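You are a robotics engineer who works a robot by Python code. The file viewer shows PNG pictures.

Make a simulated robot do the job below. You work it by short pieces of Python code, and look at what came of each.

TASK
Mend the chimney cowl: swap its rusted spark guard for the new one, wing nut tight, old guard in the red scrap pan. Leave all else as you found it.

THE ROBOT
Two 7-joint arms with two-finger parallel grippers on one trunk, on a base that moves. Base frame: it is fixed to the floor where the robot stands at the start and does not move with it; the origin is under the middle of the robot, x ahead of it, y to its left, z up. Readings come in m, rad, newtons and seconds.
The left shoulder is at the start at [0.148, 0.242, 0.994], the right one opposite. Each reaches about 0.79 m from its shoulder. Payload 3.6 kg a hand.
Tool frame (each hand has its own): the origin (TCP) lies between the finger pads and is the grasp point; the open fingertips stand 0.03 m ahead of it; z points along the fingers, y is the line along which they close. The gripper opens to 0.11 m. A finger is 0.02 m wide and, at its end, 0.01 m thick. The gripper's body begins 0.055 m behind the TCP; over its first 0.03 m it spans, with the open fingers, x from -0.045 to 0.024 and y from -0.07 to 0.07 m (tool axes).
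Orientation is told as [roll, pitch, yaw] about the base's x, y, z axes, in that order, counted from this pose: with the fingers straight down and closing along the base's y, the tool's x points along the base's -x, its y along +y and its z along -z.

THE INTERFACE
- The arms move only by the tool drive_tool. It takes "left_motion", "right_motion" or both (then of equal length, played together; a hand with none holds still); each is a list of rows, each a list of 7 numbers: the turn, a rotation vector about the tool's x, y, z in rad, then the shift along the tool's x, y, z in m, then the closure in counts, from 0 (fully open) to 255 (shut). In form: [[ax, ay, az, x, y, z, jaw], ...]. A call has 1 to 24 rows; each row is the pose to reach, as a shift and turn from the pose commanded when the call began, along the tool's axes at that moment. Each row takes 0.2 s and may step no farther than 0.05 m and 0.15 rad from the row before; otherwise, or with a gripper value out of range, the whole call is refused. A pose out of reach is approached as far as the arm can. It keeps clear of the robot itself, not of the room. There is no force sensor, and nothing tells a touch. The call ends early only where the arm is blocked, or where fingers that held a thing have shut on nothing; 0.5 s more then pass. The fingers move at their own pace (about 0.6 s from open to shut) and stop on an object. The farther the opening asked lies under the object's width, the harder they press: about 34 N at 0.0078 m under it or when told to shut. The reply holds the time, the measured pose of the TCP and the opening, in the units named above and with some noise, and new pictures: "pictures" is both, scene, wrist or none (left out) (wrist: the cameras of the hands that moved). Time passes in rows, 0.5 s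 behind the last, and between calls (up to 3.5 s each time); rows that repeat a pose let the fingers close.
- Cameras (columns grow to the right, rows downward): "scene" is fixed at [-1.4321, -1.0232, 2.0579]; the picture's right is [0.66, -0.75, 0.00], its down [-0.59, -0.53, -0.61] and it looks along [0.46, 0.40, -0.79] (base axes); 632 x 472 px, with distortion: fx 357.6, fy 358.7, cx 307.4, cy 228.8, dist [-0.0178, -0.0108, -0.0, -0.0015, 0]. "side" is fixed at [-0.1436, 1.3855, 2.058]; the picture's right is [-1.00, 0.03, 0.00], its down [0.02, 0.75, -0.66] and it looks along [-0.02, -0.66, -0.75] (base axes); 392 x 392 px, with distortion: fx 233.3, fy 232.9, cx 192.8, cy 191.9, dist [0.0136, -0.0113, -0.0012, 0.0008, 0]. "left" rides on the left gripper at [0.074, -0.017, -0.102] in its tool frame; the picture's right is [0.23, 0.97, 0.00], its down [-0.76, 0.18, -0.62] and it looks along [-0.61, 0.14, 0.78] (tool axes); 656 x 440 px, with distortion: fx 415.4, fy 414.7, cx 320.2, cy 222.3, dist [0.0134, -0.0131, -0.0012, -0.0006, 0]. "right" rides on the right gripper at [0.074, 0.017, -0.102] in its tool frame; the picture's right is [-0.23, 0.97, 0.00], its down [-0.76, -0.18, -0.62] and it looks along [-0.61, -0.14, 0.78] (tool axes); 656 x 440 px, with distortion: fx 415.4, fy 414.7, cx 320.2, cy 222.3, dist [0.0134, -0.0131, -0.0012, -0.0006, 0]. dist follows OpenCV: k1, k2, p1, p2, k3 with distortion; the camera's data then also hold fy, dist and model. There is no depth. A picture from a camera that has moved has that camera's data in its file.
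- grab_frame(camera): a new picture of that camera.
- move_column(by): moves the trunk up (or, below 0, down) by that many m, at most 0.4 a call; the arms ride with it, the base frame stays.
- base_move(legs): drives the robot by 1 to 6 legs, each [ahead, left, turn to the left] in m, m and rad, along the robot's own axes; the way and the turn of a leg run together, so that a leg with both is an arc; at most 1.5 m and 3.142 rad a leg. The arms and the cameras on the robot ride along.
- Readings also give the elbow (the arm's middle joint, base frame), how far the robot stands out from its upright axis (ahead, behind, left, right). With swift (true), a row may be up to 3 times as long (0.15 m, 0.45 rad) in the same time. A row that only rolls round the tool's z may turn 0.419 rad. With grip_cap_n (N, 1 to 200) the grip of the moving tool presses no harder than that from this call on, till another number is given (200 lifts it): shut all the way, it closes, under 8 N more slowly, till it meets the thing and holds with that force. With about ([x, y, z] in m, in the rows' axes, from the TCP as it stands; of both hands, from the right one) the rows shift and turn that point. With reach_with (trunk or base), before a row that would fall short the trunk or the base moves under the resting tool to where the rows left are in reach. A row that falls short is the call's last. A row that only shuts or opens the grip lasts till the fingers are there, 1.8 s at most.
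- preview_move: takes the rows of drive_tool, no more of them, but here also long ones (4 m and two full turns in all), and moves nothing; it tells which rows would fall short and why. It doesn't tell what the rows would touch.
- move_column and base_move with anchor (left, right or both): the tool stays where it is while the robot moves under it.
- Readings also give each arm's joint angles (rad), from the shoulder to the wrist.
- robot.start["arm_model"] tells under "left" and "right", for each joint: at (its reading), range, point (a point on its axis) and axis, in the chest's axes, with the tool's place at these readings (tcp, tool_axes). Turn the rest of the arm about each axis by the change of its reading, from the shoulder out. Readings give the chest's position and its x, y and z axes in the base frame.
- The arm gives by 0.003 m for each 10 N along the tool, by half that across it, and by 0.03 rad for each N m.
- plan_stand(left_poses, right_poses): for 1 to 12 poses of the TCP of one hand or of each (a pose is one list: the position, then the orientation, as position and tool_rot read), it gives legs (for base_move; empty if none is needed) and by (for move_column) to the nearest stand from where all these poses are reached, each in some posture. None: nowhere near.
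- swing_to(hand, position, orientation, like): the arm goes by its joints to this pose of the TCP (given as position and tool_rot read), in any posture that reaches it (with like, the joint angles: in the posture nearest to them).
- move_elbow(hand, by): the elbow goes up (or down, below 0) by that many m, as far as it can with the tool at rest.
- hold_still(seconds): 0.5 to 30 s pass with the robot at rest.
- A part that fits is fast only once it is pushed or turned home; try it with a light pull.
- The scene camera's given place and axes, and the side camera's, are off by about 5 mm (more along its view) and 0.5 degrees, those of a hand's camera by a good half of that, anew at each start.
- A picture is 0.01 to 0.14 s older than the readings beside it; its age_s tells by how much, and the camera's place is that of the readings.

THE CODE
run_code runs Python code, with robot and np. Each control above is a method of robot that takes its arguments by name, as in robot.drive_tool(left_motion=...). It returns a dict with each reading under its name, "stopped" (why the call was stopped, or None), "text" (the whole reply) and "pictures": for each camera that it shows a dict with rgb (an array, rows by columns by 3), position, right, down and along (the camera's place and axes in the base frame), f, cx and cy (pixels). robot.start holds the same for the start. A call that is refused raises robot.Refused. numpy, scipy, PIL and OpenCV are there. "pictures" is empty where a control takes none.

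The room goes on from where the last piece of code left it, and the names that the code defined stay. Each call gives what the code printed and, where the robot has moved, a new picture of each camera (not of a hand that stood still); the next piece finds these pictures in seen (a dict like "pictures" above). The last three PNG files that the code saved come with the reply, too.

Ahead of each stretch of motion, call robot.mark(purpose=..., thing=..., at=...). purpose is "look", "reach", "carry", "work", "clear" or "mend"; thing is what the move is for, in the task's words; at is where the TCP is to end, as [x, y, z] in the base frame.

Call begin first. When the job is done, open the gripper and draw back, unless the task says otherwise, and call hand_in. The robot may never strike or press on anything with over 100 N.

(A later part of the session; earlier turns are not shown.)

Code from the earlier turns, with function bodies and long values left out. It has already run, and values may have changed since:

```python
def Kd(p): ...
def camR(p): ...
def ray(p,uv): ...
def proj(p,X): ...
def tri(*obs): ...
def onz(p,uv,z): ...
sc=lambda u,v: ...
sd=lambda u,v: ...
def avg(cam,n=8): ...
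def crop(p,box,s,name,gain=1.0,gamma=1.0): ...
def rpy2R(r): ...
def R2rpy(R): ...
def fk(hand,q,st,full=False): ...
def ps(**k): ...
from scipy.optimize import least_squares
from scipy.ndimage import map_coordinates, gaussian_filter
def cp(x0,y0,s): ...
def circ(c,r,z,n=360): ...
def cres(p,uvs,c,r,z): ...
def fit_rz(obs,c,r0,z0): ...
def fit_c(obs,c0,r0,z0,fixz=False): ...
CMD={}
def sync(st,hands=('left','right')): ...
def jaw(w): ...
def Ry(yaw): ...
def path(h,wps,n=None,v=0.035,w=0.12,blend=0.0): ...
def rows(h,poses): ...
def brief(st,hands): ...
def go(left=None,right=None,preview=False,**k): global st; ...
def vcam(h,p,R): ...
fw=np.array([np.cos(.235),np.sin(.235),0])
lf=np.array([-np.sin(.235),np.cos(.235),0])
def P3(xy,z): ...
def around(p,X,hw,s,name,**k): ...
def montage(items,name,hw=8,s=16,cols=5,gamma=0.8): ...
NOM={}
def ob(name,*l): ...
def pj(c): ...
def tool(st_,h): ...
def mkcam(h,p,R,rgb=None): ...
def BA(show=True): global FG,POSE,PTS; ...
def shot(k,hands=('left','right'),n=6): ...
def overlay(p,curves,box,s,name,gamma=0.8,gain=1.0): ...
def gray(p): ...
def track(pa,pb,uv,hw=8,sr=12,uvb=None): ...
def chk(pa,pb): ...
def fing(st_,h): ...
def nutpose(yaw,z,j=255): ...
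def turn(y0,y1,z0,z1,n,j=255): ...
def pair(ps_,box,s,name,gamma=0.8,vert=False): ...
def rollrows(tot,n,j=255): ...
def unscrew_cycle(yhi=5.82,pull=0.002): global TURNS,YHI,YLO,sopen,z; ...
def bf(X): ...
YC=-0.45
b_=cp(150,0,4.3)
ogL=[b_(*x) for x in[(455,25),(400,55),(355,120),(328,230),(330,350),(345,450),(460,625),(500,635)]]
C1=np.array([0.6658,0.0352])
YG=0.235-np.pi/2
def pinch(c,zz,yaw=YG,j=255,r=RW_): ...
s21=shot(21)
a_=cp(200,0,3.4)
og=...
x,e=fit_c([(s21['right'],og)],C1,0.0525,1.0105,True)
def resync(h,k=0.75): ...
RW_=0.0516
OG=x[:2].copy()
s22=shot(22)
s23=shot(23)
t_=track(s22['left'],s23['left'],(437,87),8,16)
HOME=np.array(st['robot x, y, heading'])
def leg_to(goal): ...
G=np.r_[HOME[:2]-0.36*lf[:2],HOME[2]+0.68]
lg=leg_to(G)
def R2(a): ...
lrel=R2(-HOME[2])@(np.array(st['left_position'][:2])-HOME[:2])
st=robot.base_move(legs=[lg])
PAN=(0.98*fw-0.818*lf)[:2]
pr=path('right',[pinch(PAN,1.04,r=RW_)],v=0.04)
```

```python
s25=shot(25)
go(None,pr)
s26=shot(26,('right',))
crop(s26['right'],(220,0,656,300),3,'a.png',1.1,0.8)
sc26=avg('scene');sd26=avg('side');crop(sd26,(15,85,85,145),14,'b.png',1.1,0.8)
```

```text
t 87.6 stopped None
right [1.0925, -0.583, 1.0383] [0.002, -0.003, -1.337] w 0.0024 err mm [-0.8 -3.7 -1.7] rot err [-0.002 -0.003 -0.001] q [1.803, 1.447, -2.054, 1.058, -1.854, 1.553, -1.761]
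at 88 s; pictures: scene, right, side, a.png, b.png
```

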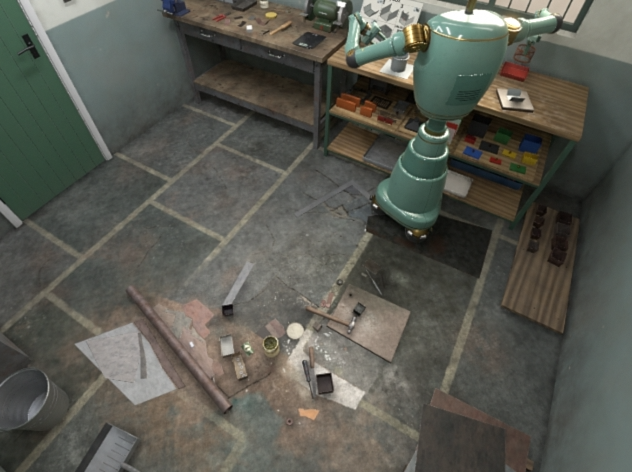

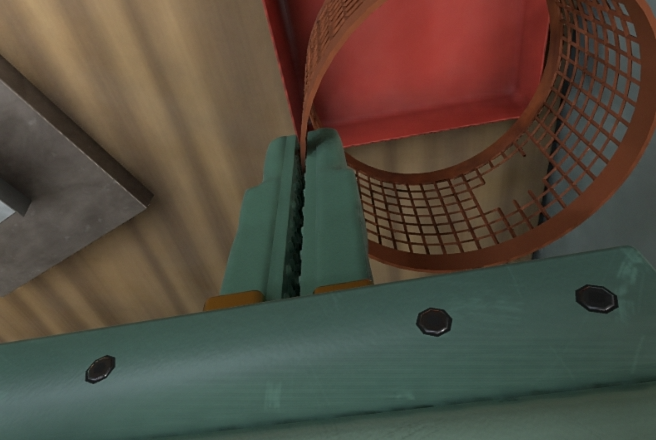

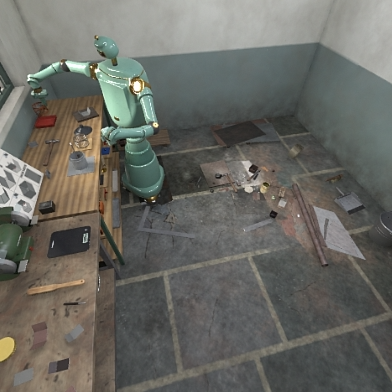

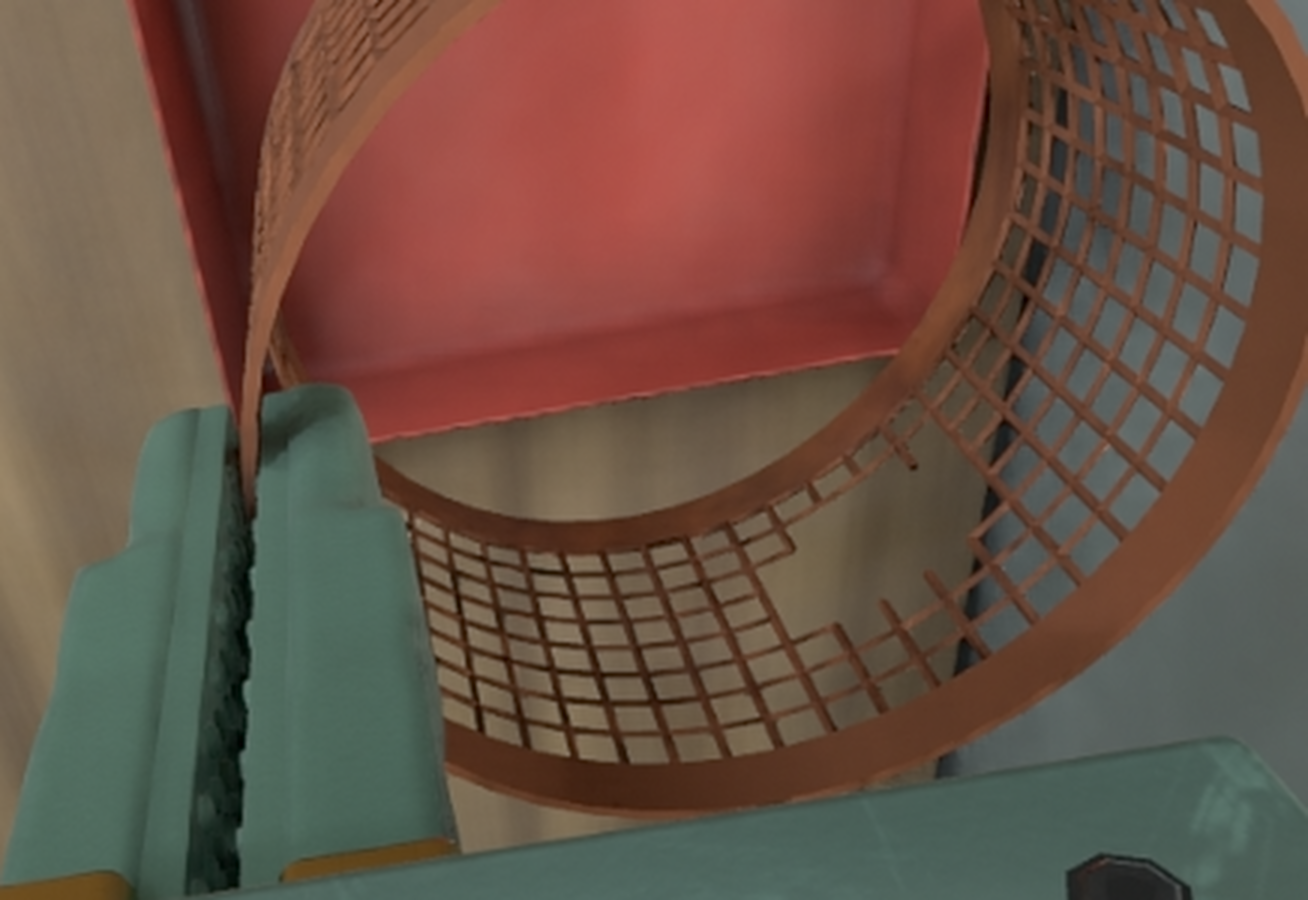

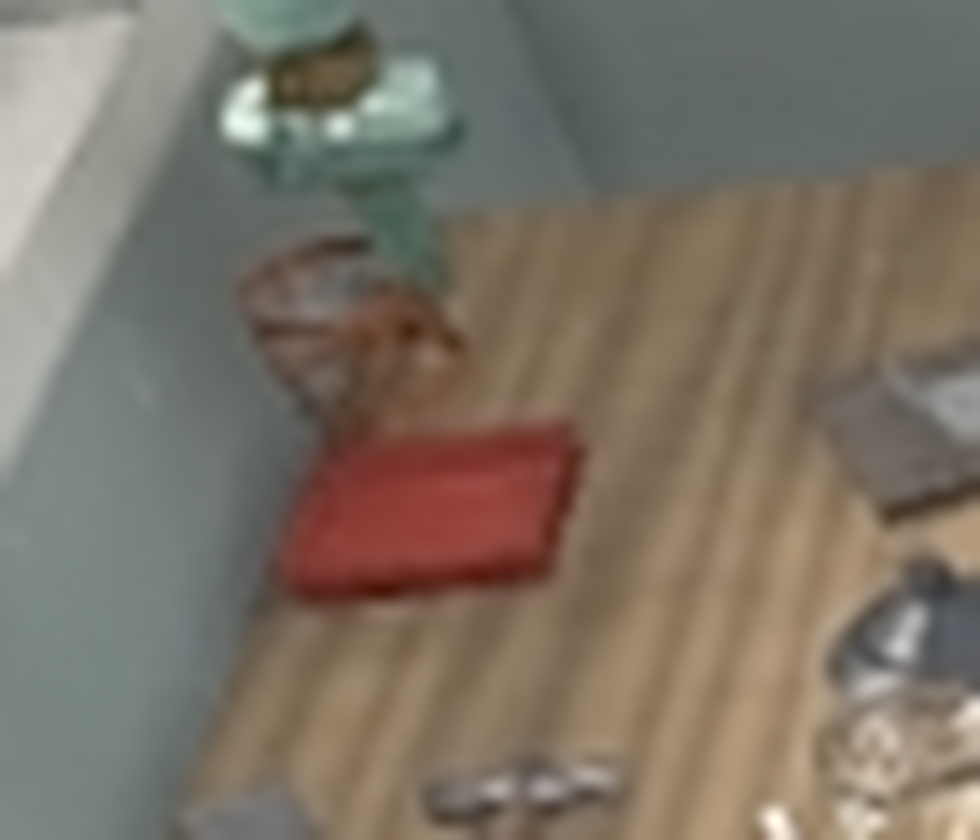

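```python
a_=cp(220,0,3)
for n,uv,zz in[('floor FR',(885,280),0.854),('floor right',(400,372),0.854),('floor near',(195,40),0.854),('floor far',(915,50),0.854),('rim near',(135,10),0.877),('rim near',(228,395),0.877),('rim right',(380,440),0.877),('rim right',(890,353),0.877),('rim far',(975,130),0.877)]: print(n,bf(onz(s26['right'],a_(*uv),zz)))
print(bf(P3(PAN,0)))
```

```text
floor FR [ 1.056 -0.891  0.854]
floor right [ 0.941 -0.888  0.854]
floor near [ 0.913 -0.805  0.854]
floor far [ 1.059 -0.841  0.854]
rim near [ 0.906 -0.793  0.877]
rim near [ 0.902 -0.873  0.877]
rim right [ 0.934 -0.892  0.877]
rim right [ 1.049 -0.897  0.877]
rim far [ 1.063 -0.852  0.877]
[ 0.98  -0.818  0.   ]
at 88 s; pictures: none, as the robot has not moved
```

```python
resync('right');PAN=(0.982*fw-0.817*lf)[:2]
pr=path('right',[pinch(PAN,0.945,r=RW_)],n=5)+[pinch(PAN,zz,r=RW_) for zz in(0.939,0.9355)]
go(None,pr,preview=True);go(None,pr)
s27=shot(27,('right',));print(track(s26['right'],s27['right'],(480,185),12,10))
```

```text
every row is in reach
t 89.5 stopped None
right [1.0955, -0.5788, 0.9375] [0.002, -0.003, -1.337] w 0.0024 err mm [ 0.4 -0.9  2. ] rot err [-0.002 -0.003 -0.001] q [1.41, 1.271, -2.04, 0.833, -1.457, 1.215, -1.766]
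[-3.13 -5.76  0.49]
at 89 s; pictures: scene, right, side
```

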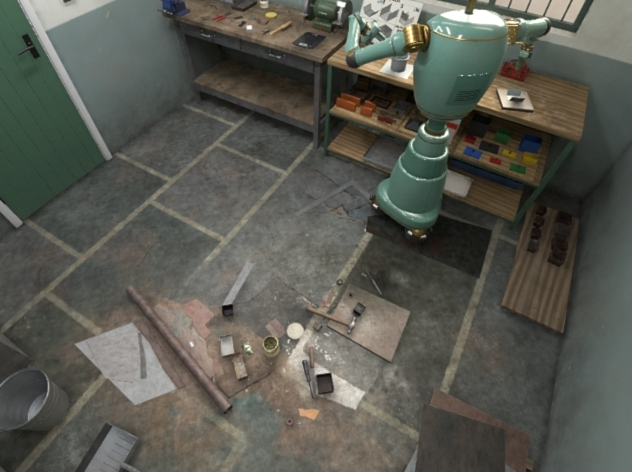

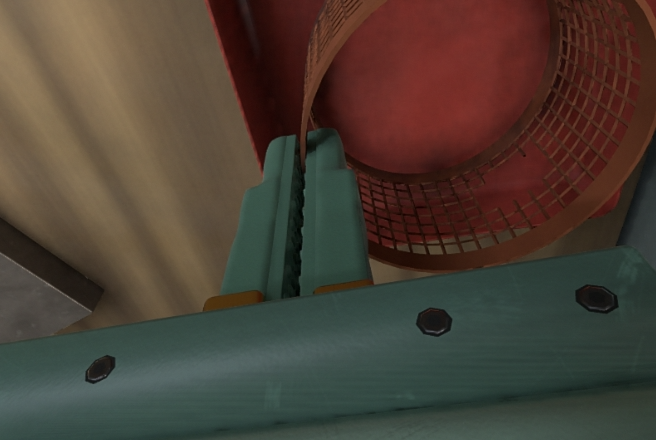

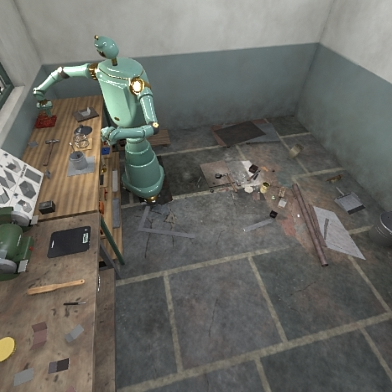

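```python
robot.mark(purpose='clear',thing='rusted spark guard',at=pinch(PAN,1.0,r=RW_)[0].tolist())
J3=jaw(0.028)
go(None,[pinch(PAN,0.9365,j=J3,r=RW_)]*2+[pinch(PAN,zz,j=J3,r=RW_) for zz in(0.942,0.96,0.985)])
s28=shot(28,('right',));crop(s28['right'],(0,0,656,440),1.5,'a.png',1.1,0.8)
NG=np.array([0.725,-0.221]);cur=np.array(st['robot x, y, heading'])
tp=pinch(NG,1.0,r=RW_)[0];tp[:2]=cur[:2]+R2(cur[2]-HOME[2])@(tp[:2]-HOME[:2]);print(tp)
robot.mark(purpose='reach',thing='new spark guard',at=pinch(NG,0.94,r=RW_)[0].tolist())
mid=(CMD['right'][0]*0.6+tp*0.4);mid[2]=1.04
go(None,path('right',[(mid,Ry(YG+0.4*(cur[2]-HOME[2])),J3),(tp,Ry(YG+cur[2]-HOME[2]),J3)],n=14,blend=3))
st=robot.base_move(legs=[leg_to(HOME)]);print(st['text']);sync(st)
s29=shot(29)
overlay(s29['right'],[circ(NG,0.0527,0.926,200),circ(NG,0.0515,0.857,200)],(200,0,656,260),3,'b.png')
overlay(s29['left'],[circ(NG,0.0527,0.926,100),circ(NG,0.0527,0.857,100),circ(C1,0.0495,0.956,200),circ(C1,0.0032,1.068,20)],(150,0,460,200),4.3,'c.png')
```

```text
t 90.9 stopped None
right [1.0949, -0.579, 0.9881] [0.002, -0.003, -1.337] w 0.0286 err mm [-0.2 -1.1  3.1] rot err [-0.002 -0.003 -0.001] q [1.597, 1.363, -2.042, 0.956, -1.658, 1.365, -1.74]
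[ 0.7513 -0.2875  1.    ]
t 94.2 stopped None
right [0.7518, -0.2876, 1.0035] [-0.003, -0.002, -0.669] w 0.0286 err mm [ 0.5 -0.1  3.5] rot err [-0.004  0.    -0.005] q [1.681, 0.923, -2.007, 2.079, -2.157, 1.436, -0.785]
time: 97.0
left_position: [0.6147, 0.2303, 1.1084]
left_tool_rot: [-0.946, 0.001, 0.013]
left_gripper_width: 0.0449
left_joint angles: [0.744, 0.834, -0.489, 1.58, -1.88, 2.04, 2.759]
left_elbow: [0.3347, 0.3876, 1.1468]
right_position: [0.6808, -0.2454, 1.005]
right_tool_rot: [-0.002, -0.002, -1.338]
right_gripper_width: 0.0286
right_joint angles: [1.681, 0.906, -2.004, 2.068, -2.152, 1.442, -0.784]
right_elbow: [0.6201, -0.5005, 1.3005]
trunk travel left (down, up): [-0.417, 0.346]
robot x, y, heading: [0.2514, -0.1061, 0.254]
stands out: [0.522, 0.315, 0.534, 0.548]
chest position: [0.2748, -0.1069, 1.3052]
chest axes: [[0.967, 0.2474, -0.0612], [-0.2477, 0.9688, 0.0038], [0.0602, 0.0114, 0.9981]]
at 97 s; pictures: scene, right, left, side, a.png, b.png, c.png
```

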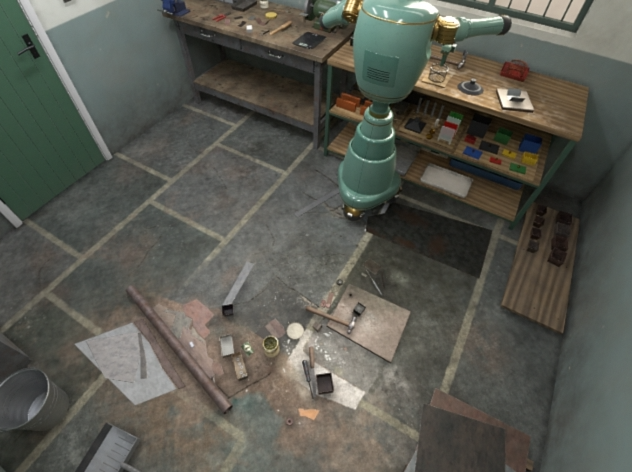

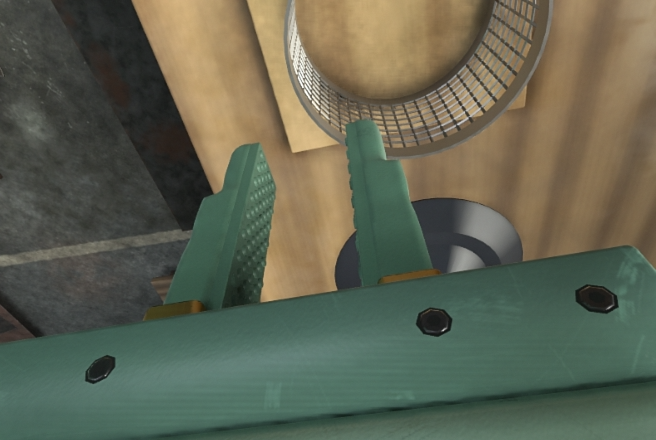

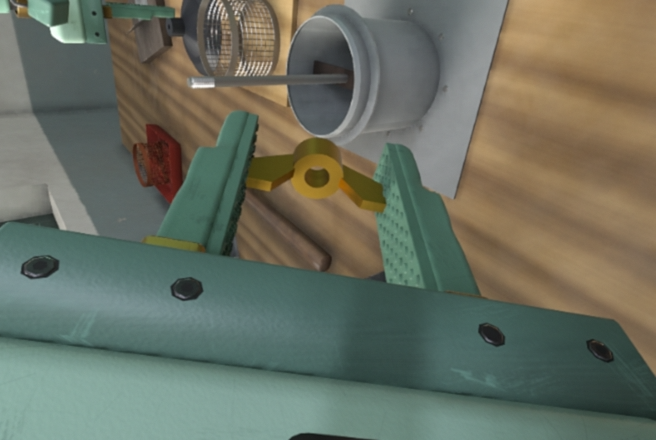

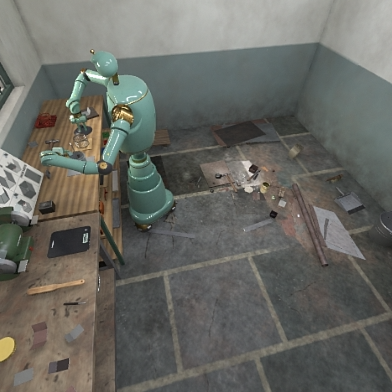

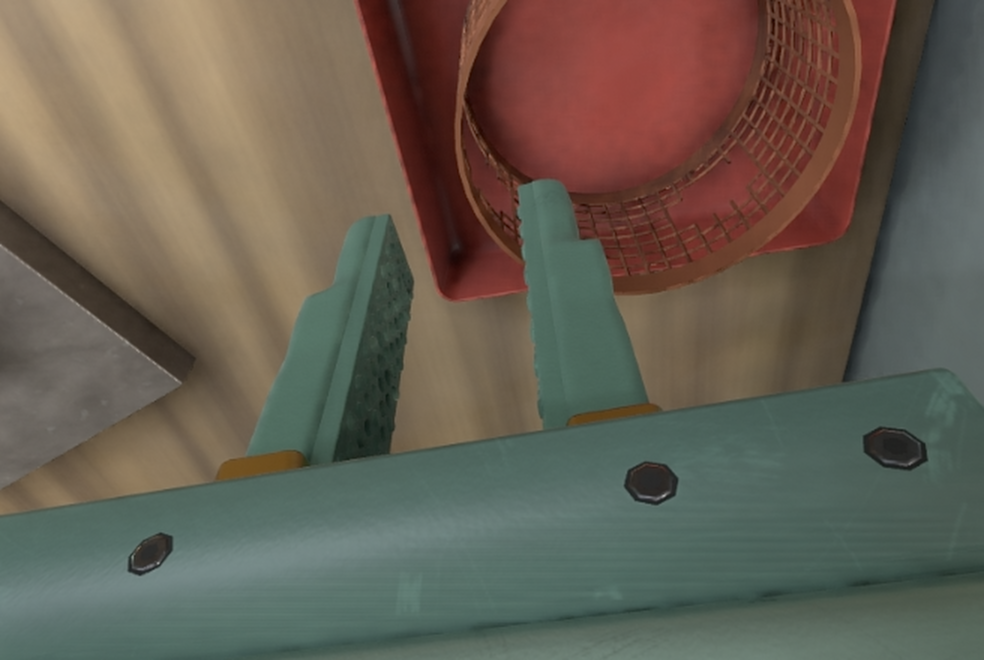

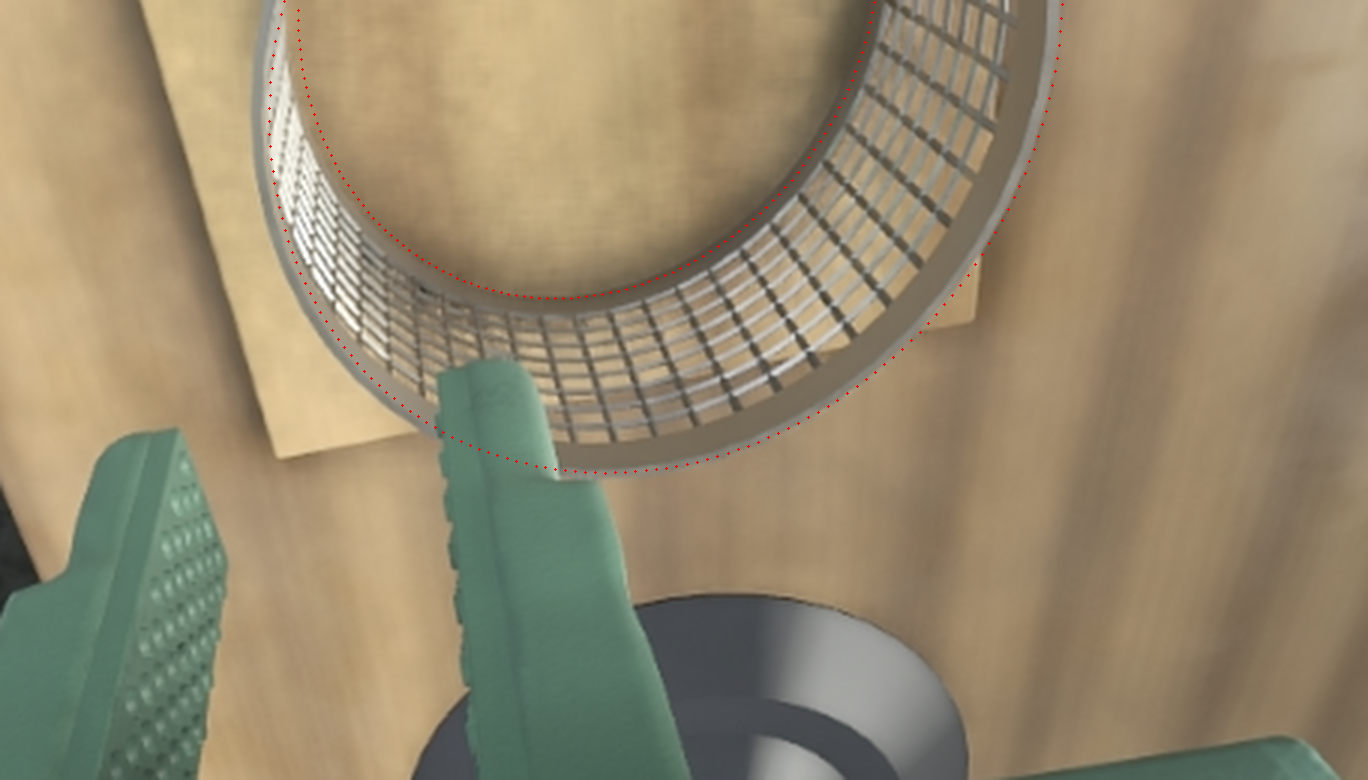

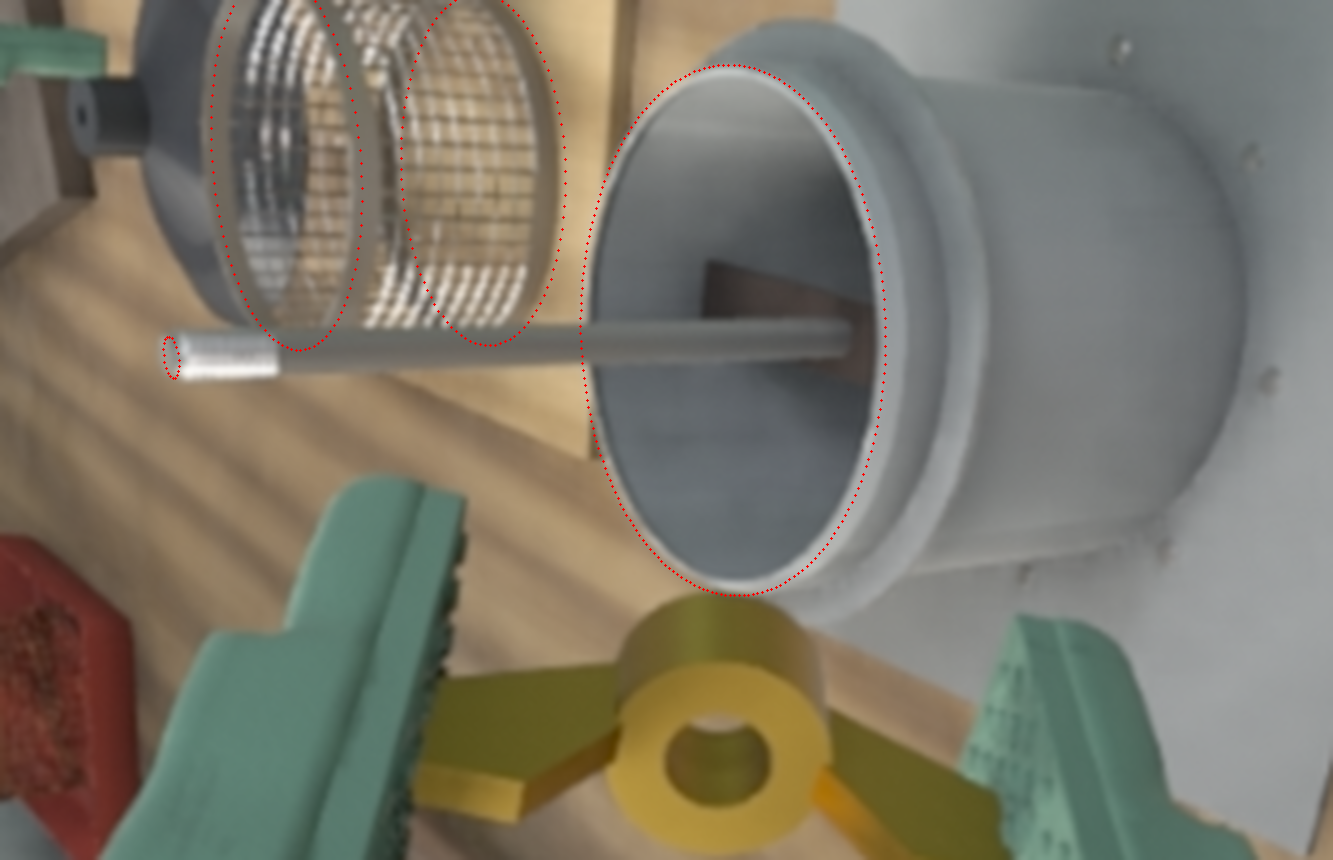

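```python
a_=cp(200,0,3);b_=cp(150,0,4.3)
nt=[a_(*x) for x in[(272,0),(254,70),(252,140),(268,230),(305,315),(360,385),(425,432),(610,478),(720,462),(830,410),(930,325),(1005,215),(1048,100),(1060,10)]]
ntL=[b_(*x) for x in[(222,10),(206,80),(204,160),(215,250),(245,315)]]
x,e=fit_c([(s29['right'],nt),(s29['left'],ntL)],NG,0.0527,0.926);print(x,e)
for zz in(0.926,0.928,0.930): print(fit_c([(s29['right'],nt)],NG,0.0527,zz,True),fit_c([(s29['right'],[a_(*x) for x in[(290,30),(305,120),(350,205),(420,262),(510,294),(600,290),(700,255),(790,175),(850,80),(872,10)]])],NG,0.0515,zz-0.07,True))
x,e=fit_c([(s29['right'],nt)],NG,0.0527,0.9285,True);NG=x[:2].copy();ZG=0.9415
pr=path('right',[pinch(NG,0.975,j=jaw(0.024),r=RW_),pinch(NG,ZG,j=jaw(0.018),r=RW_)],n=6,blend=0.4)
go(None,pr)
s30=shot(30)
overlay(s30['right'],[circ(NG,0.0527,0.9285,200),circ(NG,0.0512,0.8585,200),circ(np.array(st['right_position'])+RW_*fw,0.0527,0.9285,40)],(220,0,656,300),3,'a.png')
```

```text
[ 0.7236 -0.22    0.0529  0.9294] 0.92
(array([ 0.7239, -0.2214,  0.0538,  0.926 ]), np.float64(0.25)) (array([ 0.7239, -0.2201,  0.0526,  0.856 ]), np.float64(0.37))
(array([ 0.7235, -0.2208,  0.0532,  0.928 ]), np.float64(0.25)) (array([ 0.7236, -0.2197,  0.0522,  0.858 ]), np.float64(0.36))
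(array([ 0.723 , -0.2202,  0.0526,  0.93  ]), np.float64(0.25)) (array([ 0.7233, -0.2193,  0.0518,  0.86  ]), np.float64(0.36))
t 99.1 stopped None
right [0.6757, -0.2324, 0.942] [-0.002, 0.002, -1.338] w 0.0185 err mm [2.5 0.3 0.5] rot err [ 0.001  0.002 -0.002] q [1.52, 0.82, -2.018, 1.974, -2.244, 1.328, -0.688]
at 99 s; pictures: scene, right, side, a.png
```

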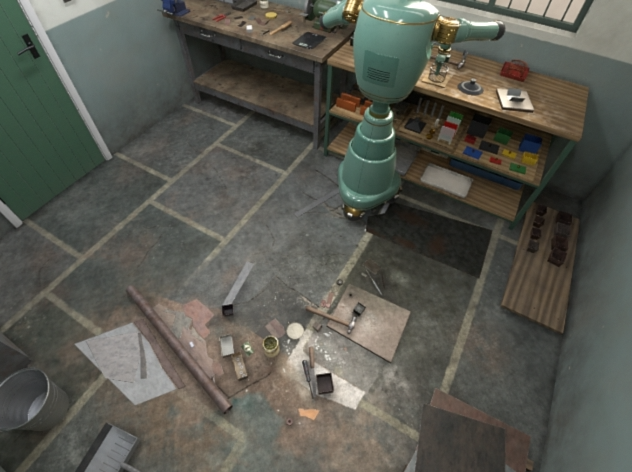

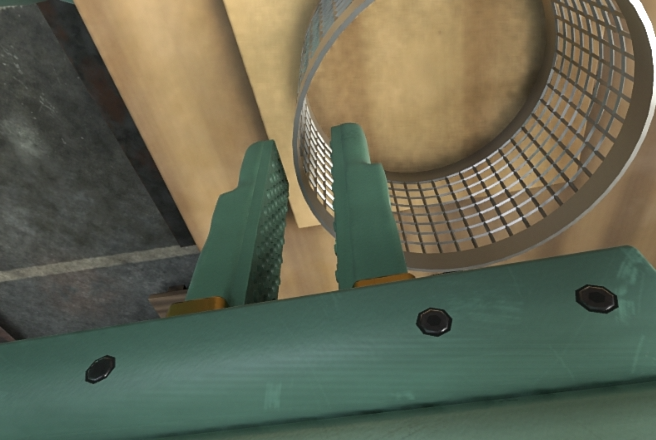

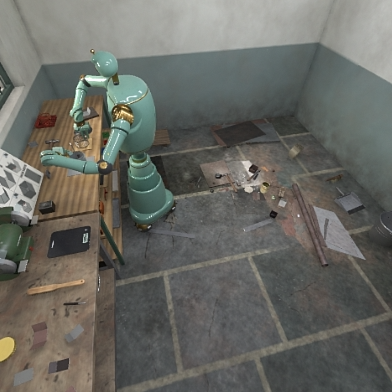

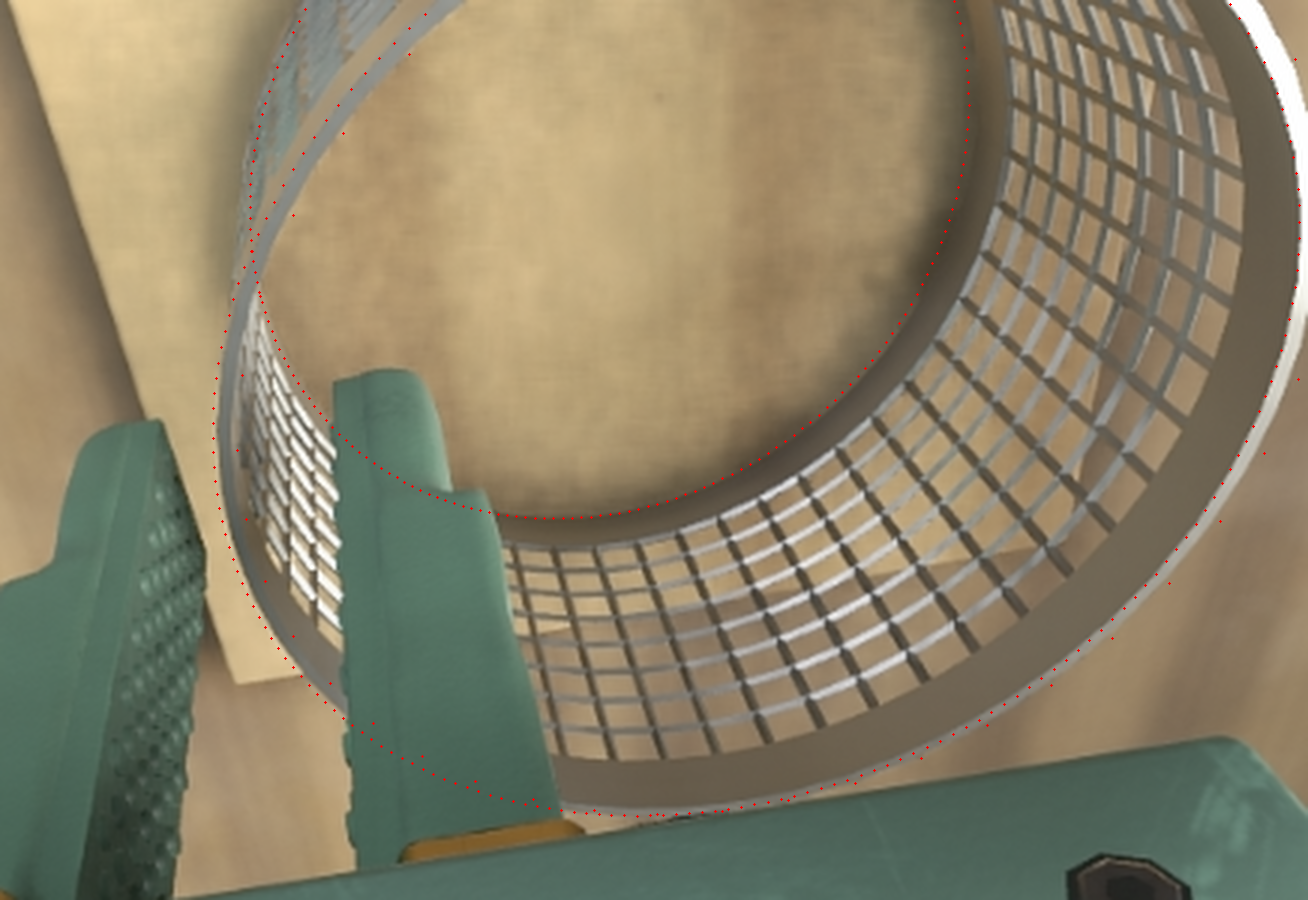

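```python
CMD['right'][0]+=np.array([0.002,0.0003,0.0004])
p0=CMD['right'][0]-0.0017*fw
go(None,[[p0,Ry(YG),jaw(0.013)],[p0,Ry(YG),255]])
s31=shot(31,('right',))
assert 0.0012<st['right_gripper_width']<0.005
robot.mark(purpose='carry',thing='new spark guard',at=pinch(C1,1.0235,r=RW_)[0].tolist())
T_=pinch(C1,1.185,r=RW_)[0]
pr=path('right',[(p0+[0,0,0.12],Ry(YG),255),(T_-0.12*lf+[0,0,0.005],Ry(YG),255),(T_+[0,0,0.005],Ry(YG),255),pinch(C1,1.055,r=RW_)],n=22,blend=1.0)
print(np.array([bf(p[0]-P3(C1,0)) for p in pr])[:,1:].tolist())
go(None,pr)
s32=shot(32)
overlay(s32['right'],[circ(C1,0.0495,0.956,200)],(220,0,656,300),3,'a.png')
overlay(s32['left'],[circ(C1,0.0495,0.956,200),circ(np.array(st['right_position'])+RW_*fw,0.0527,st['right_position'][2]-0.083,100)],(150,0,460,200),4.3,'b.png')
```

```text
t 100.6 stopped None
right [0.6751, -0.2328, 0.9403] [0.002, 0.004, -1.337] w 0.0024 err mm [ 1.6 -0.  -1.6] rot err [ 0.004 -0.001 -0.001] q [1.517, 0.826, -2.018, 1.977, -2.248, 1.323, -0.686]
[[-0.262, 0.956], [-0.262, 0.974], [-0.262, 0.995], [-0.262, 1.018], [-0.26, 1.043], [-0.251, 1.066], [-0.234, 1.087], [-0.212, 1.107], [-0.189, 1.128], [-0.165, 1.15], [-0.141, 1.171], [-0.114, 1.185], [-0.084, 1.19], [-0.053, 1.19], [-0.025, 1.188], [-0.007, 1.177], [-0.0, 1.156], [0.0, 1.131], [0.0, 1.108], [0.0, 1.087], [0.0, 1.07], [0.0, 1.055]]
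t 105.4 stopped None
right [0.6164, 0.0209, 1.0543] [0.0, 0.007, -1.337] w 0.0023 err mm [ 0.8 -2.3 -0.7] rot err [ 0.007  0.002 -0.001] q [1.696, 0.08, -1.827, 1.662, -1.988, 1.564, -0.449]
at 105 s; pictures: scene, right, side, a.png, b.png
```

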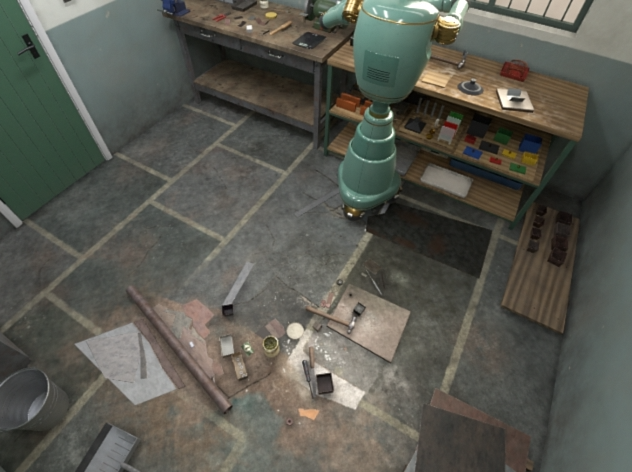

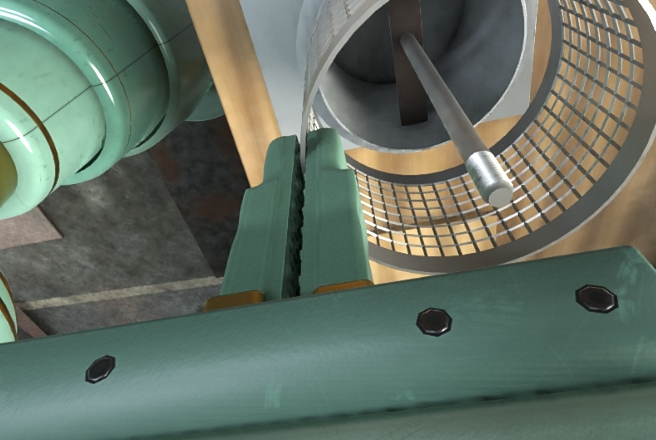

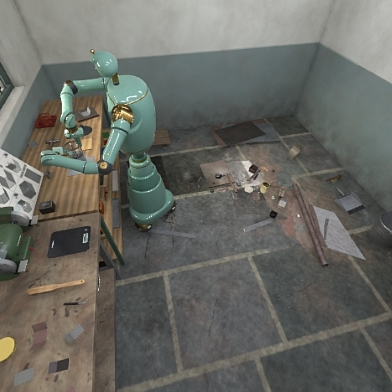

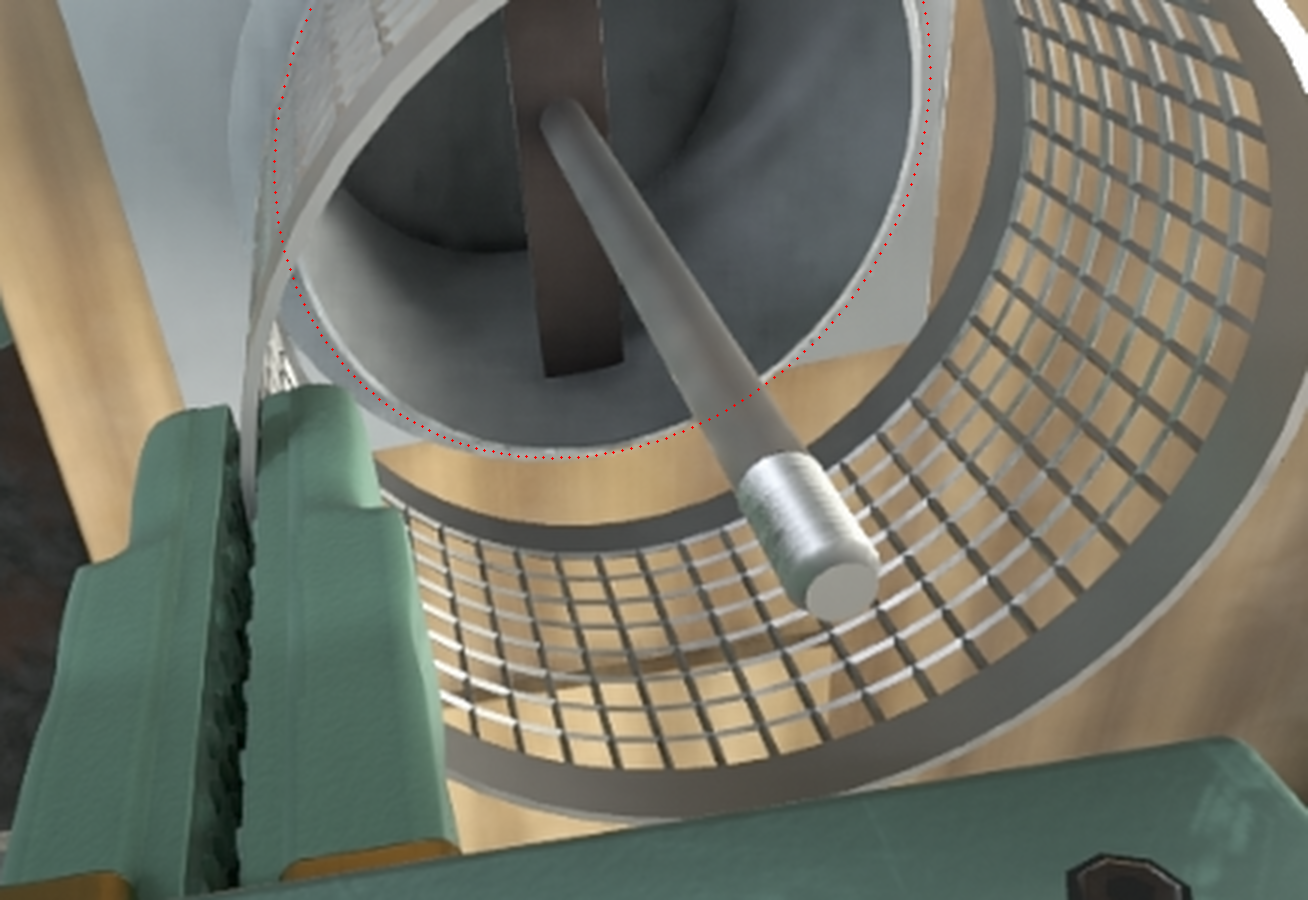

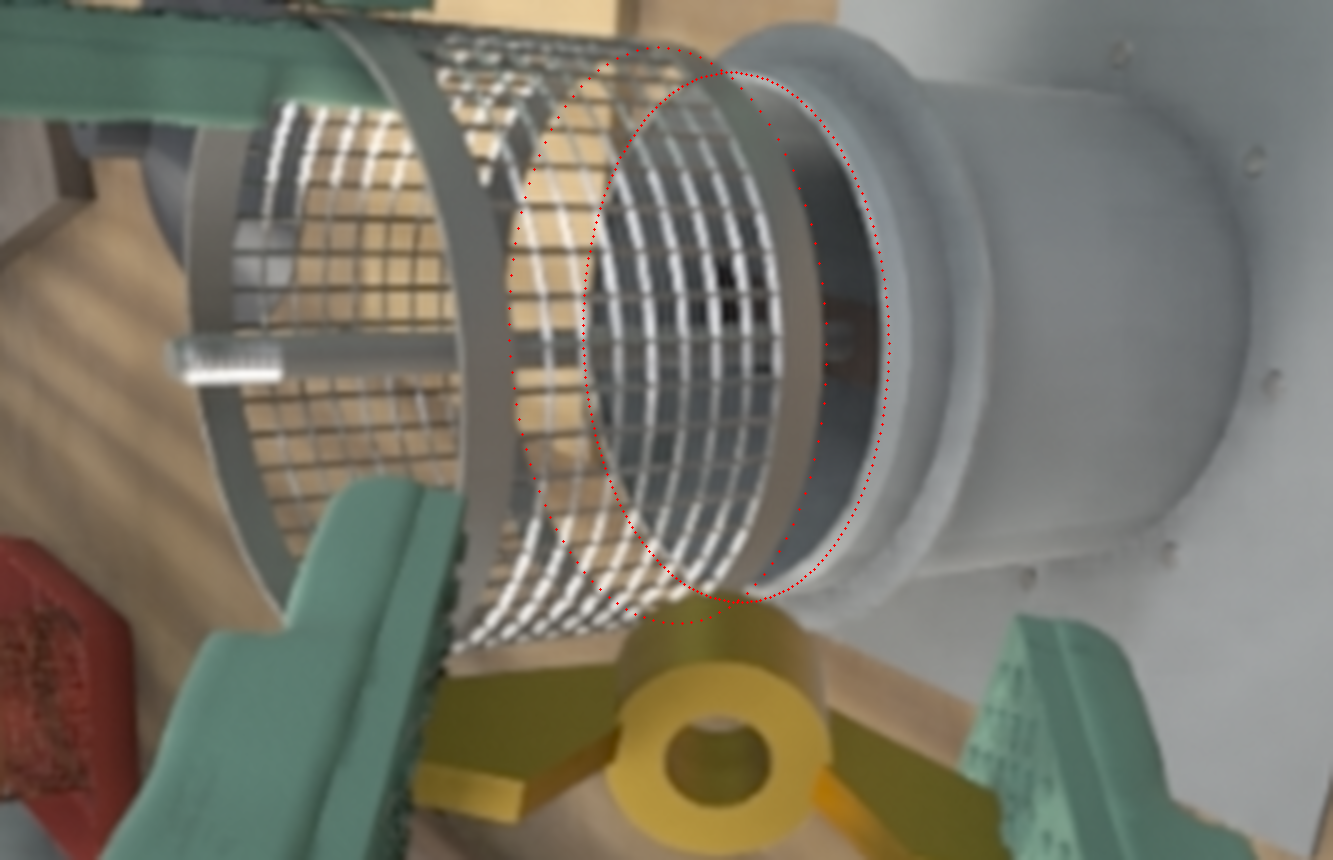

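```python
def snap(p,uvs,sr=1.5,sub=3):
    uvs=np.array(uvs,float); from scipy.interpolate import CubicSpline
    t=np.r_[0,np.cumsum(np.linalg.norm(np.diff(uvs,axis=0),axis=1))];cs=CubicSpline(t,uvs)
    im=np.asarray(p['rgb'],float);out=[]
    for tt in t:
        c=cs(tt);d=cs(tt,1);d/=np.linalg.norm(d);n=np.array([-d[1],d[0]]);s_=np.arange(-sr-.5,sr+.51,0.1)
        prof=0
        for k in np.linspace(-2,2,5):
            q_=c+k*d+s_[:,None]*n;prof=prof+np.stack([map_coordinates(im[...,ch],[q_[:,1],q_[:,0]],order=1,mode='nearest') for ch in range(3)],1)
        g=np.linalg.norm(prof[10:]-prof[:-10],axis=1);w_=np.clip(g-0.6*g.max(),0,None);out.append(c+n*(s_[5:-5]@w_)/w_.sum())
    return out
a_=cp(220,0,3);b_=cp(150,0,4.3)
R_,L_=s32['right'],s32['left']
gR=snap(R_,[a_(*x) for x in[(385,467),(430,495),(500,517),(580,526),(660,517),(725,494),(830,430),(900,355),(955,260),(988,160),(995,70),(985,10)]])
gL=snap(L_,[b_(*x) for x in[(690,52),(740,90),(785,165),(805,220),(823,310),(820,400),(800,495),(775,555)]])
sR=snap(R_,[a_(*x) for x in[(304,275),(335,340),(388,400),(455,436),(550,448),(635,436),(772,362),(842,288),(890,200),(912,110),(906,15)]])
sL=snap(L_,[b_(*x) for x in[(800,120),(830,160),(865,240),(880,330),(872,430),(845,510),(805,560)]])
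g=least_squares(lambda x:1000*np.r_[cres(R_,gR,x[:2],x[2],x[3]),cres(L_,gL,x[:2],x[2]+0.0012,x[3])],[*C1,0.051,0.971]);print(g.x,g.fun.round(1))
s_=least_squares(lambda x:1000*np.r_[cres(R_,sR,x[:2],x[2],x[3]),cres(L_,sL,x[:2],x[2],x[3])],[*C1,0.048,0.956]);print(s_.x,s_.fun.round(1))
print('needed shift',s_.x[:2]-g.x[:2],'by reading',C1-(np.array(st['right_position'])+RW_*fw)[:2])
print('stud',tri((R_,a_(840,593)),(L_,b_(174,361))))
print(fit_c([(R_,gR)],C1,0.051,0.971,True),fit_c([(R_,sR)],C1,0.048,0.956,True))
```

```text
[0.6658 0.0341 0.0516 0.9735] [-0.6 -0.4 -0.2 -0.   0.2  0.1  0.2  0.2  0.1  0.1 -0.1 -0.1  0.4  0.3
  0.1  0.2  0.1 -0.2 -0.2 -0.3]
[0.6653 0.0349 0.0476 0.956 ] [-0.   0.2  0.4 -0.2 -0.3 -0.   0.1  0.2  0.1  0.  -0.1 -0.2 -0.2  0.1
  0.1  0.2  0.2 -0.5]
needed shift [-0.0005  0.0009] by reading [-0.0008  0.0023]
stud (array([0.6659, 0.0342, 1.0679]), [[-1.6, 0.1], [-0.1, 0.5]])
(array([0.6671, 0.0328, 0.0519, 0.971 ]), np.float64(0.04)) (array([0.6653, 0.035 , 0.0477, 0.956 ]), np.float64(0.19))
at 105 s; pictures: none, as the robot has not moved
```

```python
p0=CMD['right'][0]+np.array([-0.0009,0.0012,0])
go(None,[[p0-[0,0,d],Ry(YG),255] for d in(0.004,0.009,0.014,0.019,0.024,0.029,0.032,0.0345)])
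s33=shot(33)
crop(s33['right'],(220,0,656,300),3,'a.png')
overlay(s33['left'],[circ(C1,0.0528,0.9403,120)],(150,0,460,200),4.3,'b.png')
print(track(s32['left'],s33['left'],(446,89),8,8))
```

```text
t 107.2 stopped None
right [0.6136, 0.0253, 1.0212] [0.003, -0.001, -1.338] w 0.0023 err mm [-1.1  0.9  0.7] rot err [-0.    -0.003 -0.002] q [1.635, 0.049, -1.871, 1.621, -2.028, 1.52, -0.424]
[0.33 0.16 0.99]
at 107 s; pictures: scene, right, side, a.png, b.png
```

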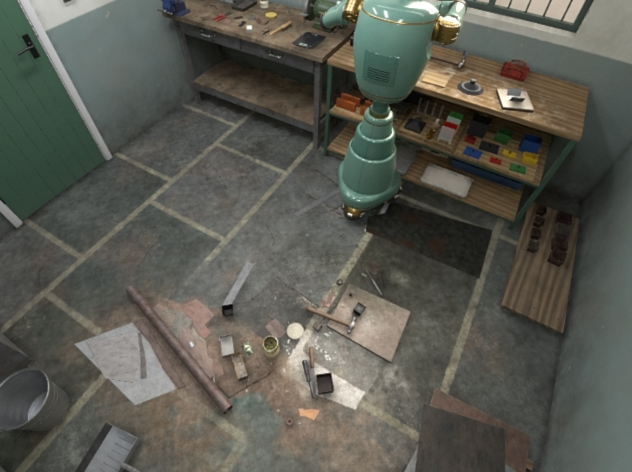

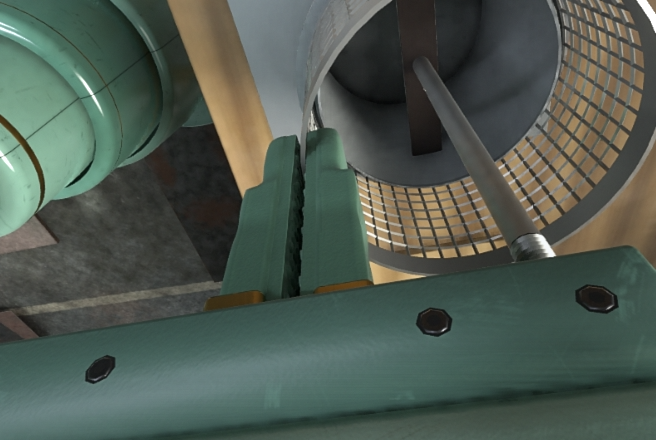

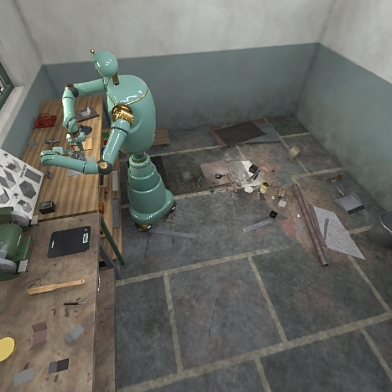

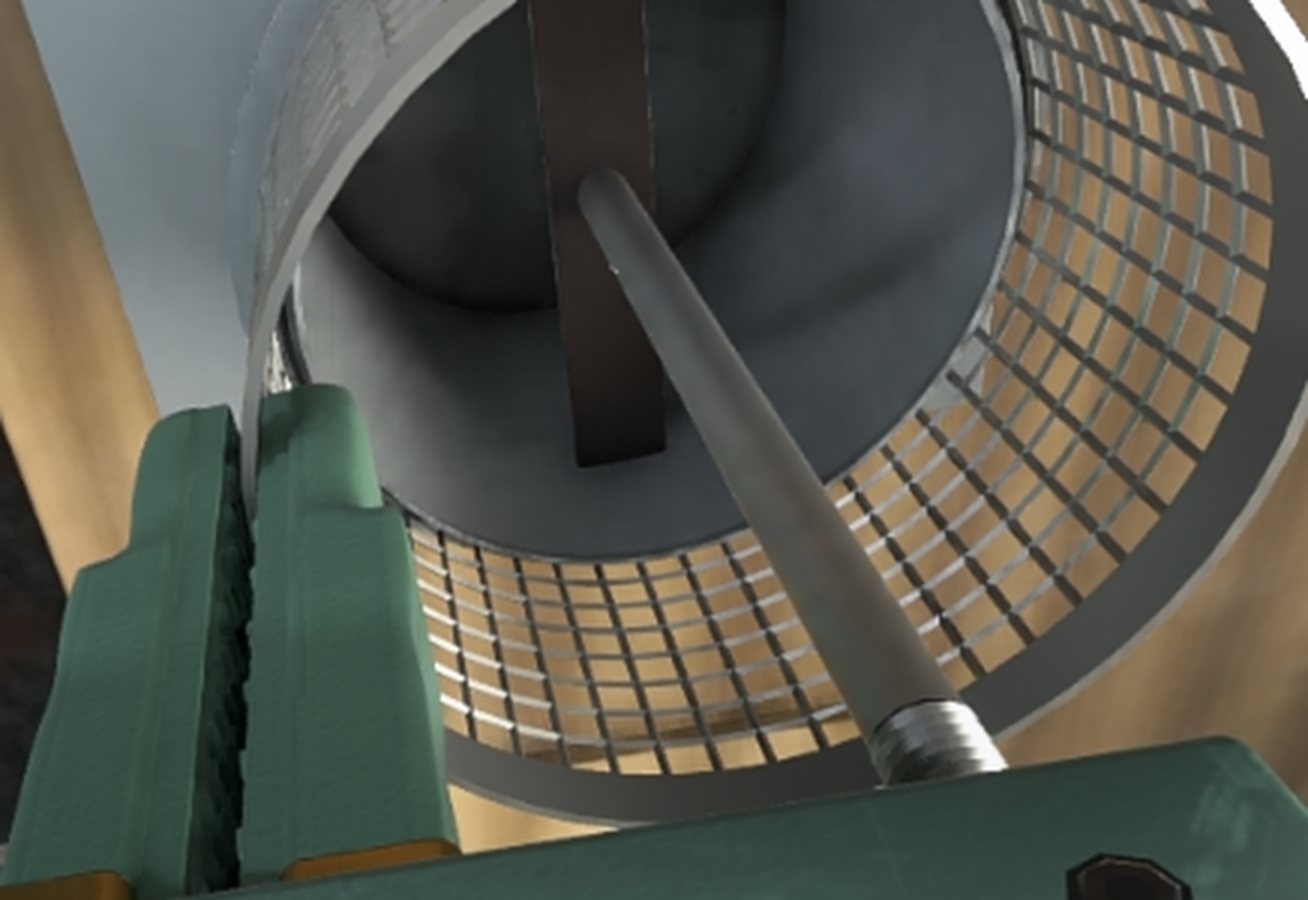

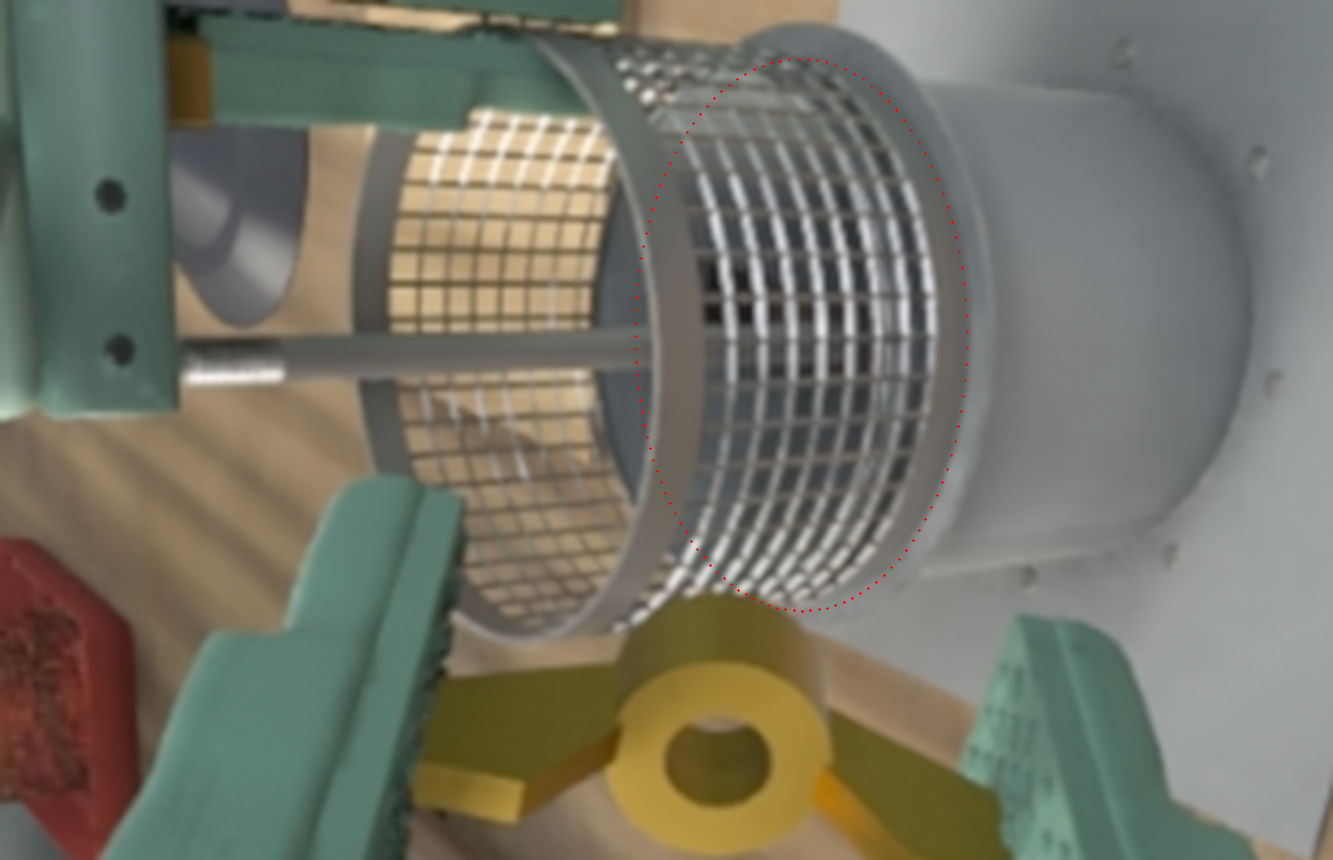

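```python
p0=CMD['right'][0].copy()
robot.mark(purpose='clear',thing='new spark guard',at=(p0+[0,0,0.07]).tolist())
J4=jaw(0.02)
go(None,[[p0,Ry(YG),J4]],grip_cap_n=200)
assert st['right_gripper_width']>0.014
robot.mark(purpose='reach',thing='cowl cap',at=[0.7805,-0.431,0.92])
CP1=np.array([0.7805,-0.431])
pr=path('right',[(p0+[0,0,0.085],Ry(YG),J4),(p0-0.1*lf+[0,0,0.085],Ry(YG+0.15),jaw(0.028)),(P3(CP1,1.03)+0.03*lf,Ry(YC-0.05),jaw(0.056)),(P3(CP1,0.975),Ry(YC),jaw(0.056))],n=20,blend=1.2)
go(None,pr)
s34=shot(34)
overlay(s34['right'],[circ(CP1,0.0149,0.9088,60),circ(CP1,0.08,0.8522,360)],(150,20,490,240),4,'a.png')
overlay(s34['left'],[circ(C1,0.0528,0.9403,120),circ(C1,0.0528,1.0108,120),circ(C1,0.0032,1.068,20)],(150,0,460,200),4.3,'b.png')
```

```text
t 108.0 stopped None
right [0.6137, 0.0249, 1.0208] [0.006, -0.001, -1.338] w 0.0196 err mm [-1.   0.5  0.3] rot err [ 0.    -0.006 -0.002] q [1.634, 0.049, -1.871, 1.62, -2.032, 1.517, -0.424]
t 112.5 stopped None
right [0.7806, -0.4282, 0.9752] [0.005, -0.003, -0.444] w 0.0565 err mm [0.1 2.8 0.2] rot err [ 0.003 -0.005  0.006] q [1.751, 1.15, -2.178, 1.611, -1.892, 1.26, -2.356]
at 112 s; pictures: scene, right, side, a.png, b.png
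```

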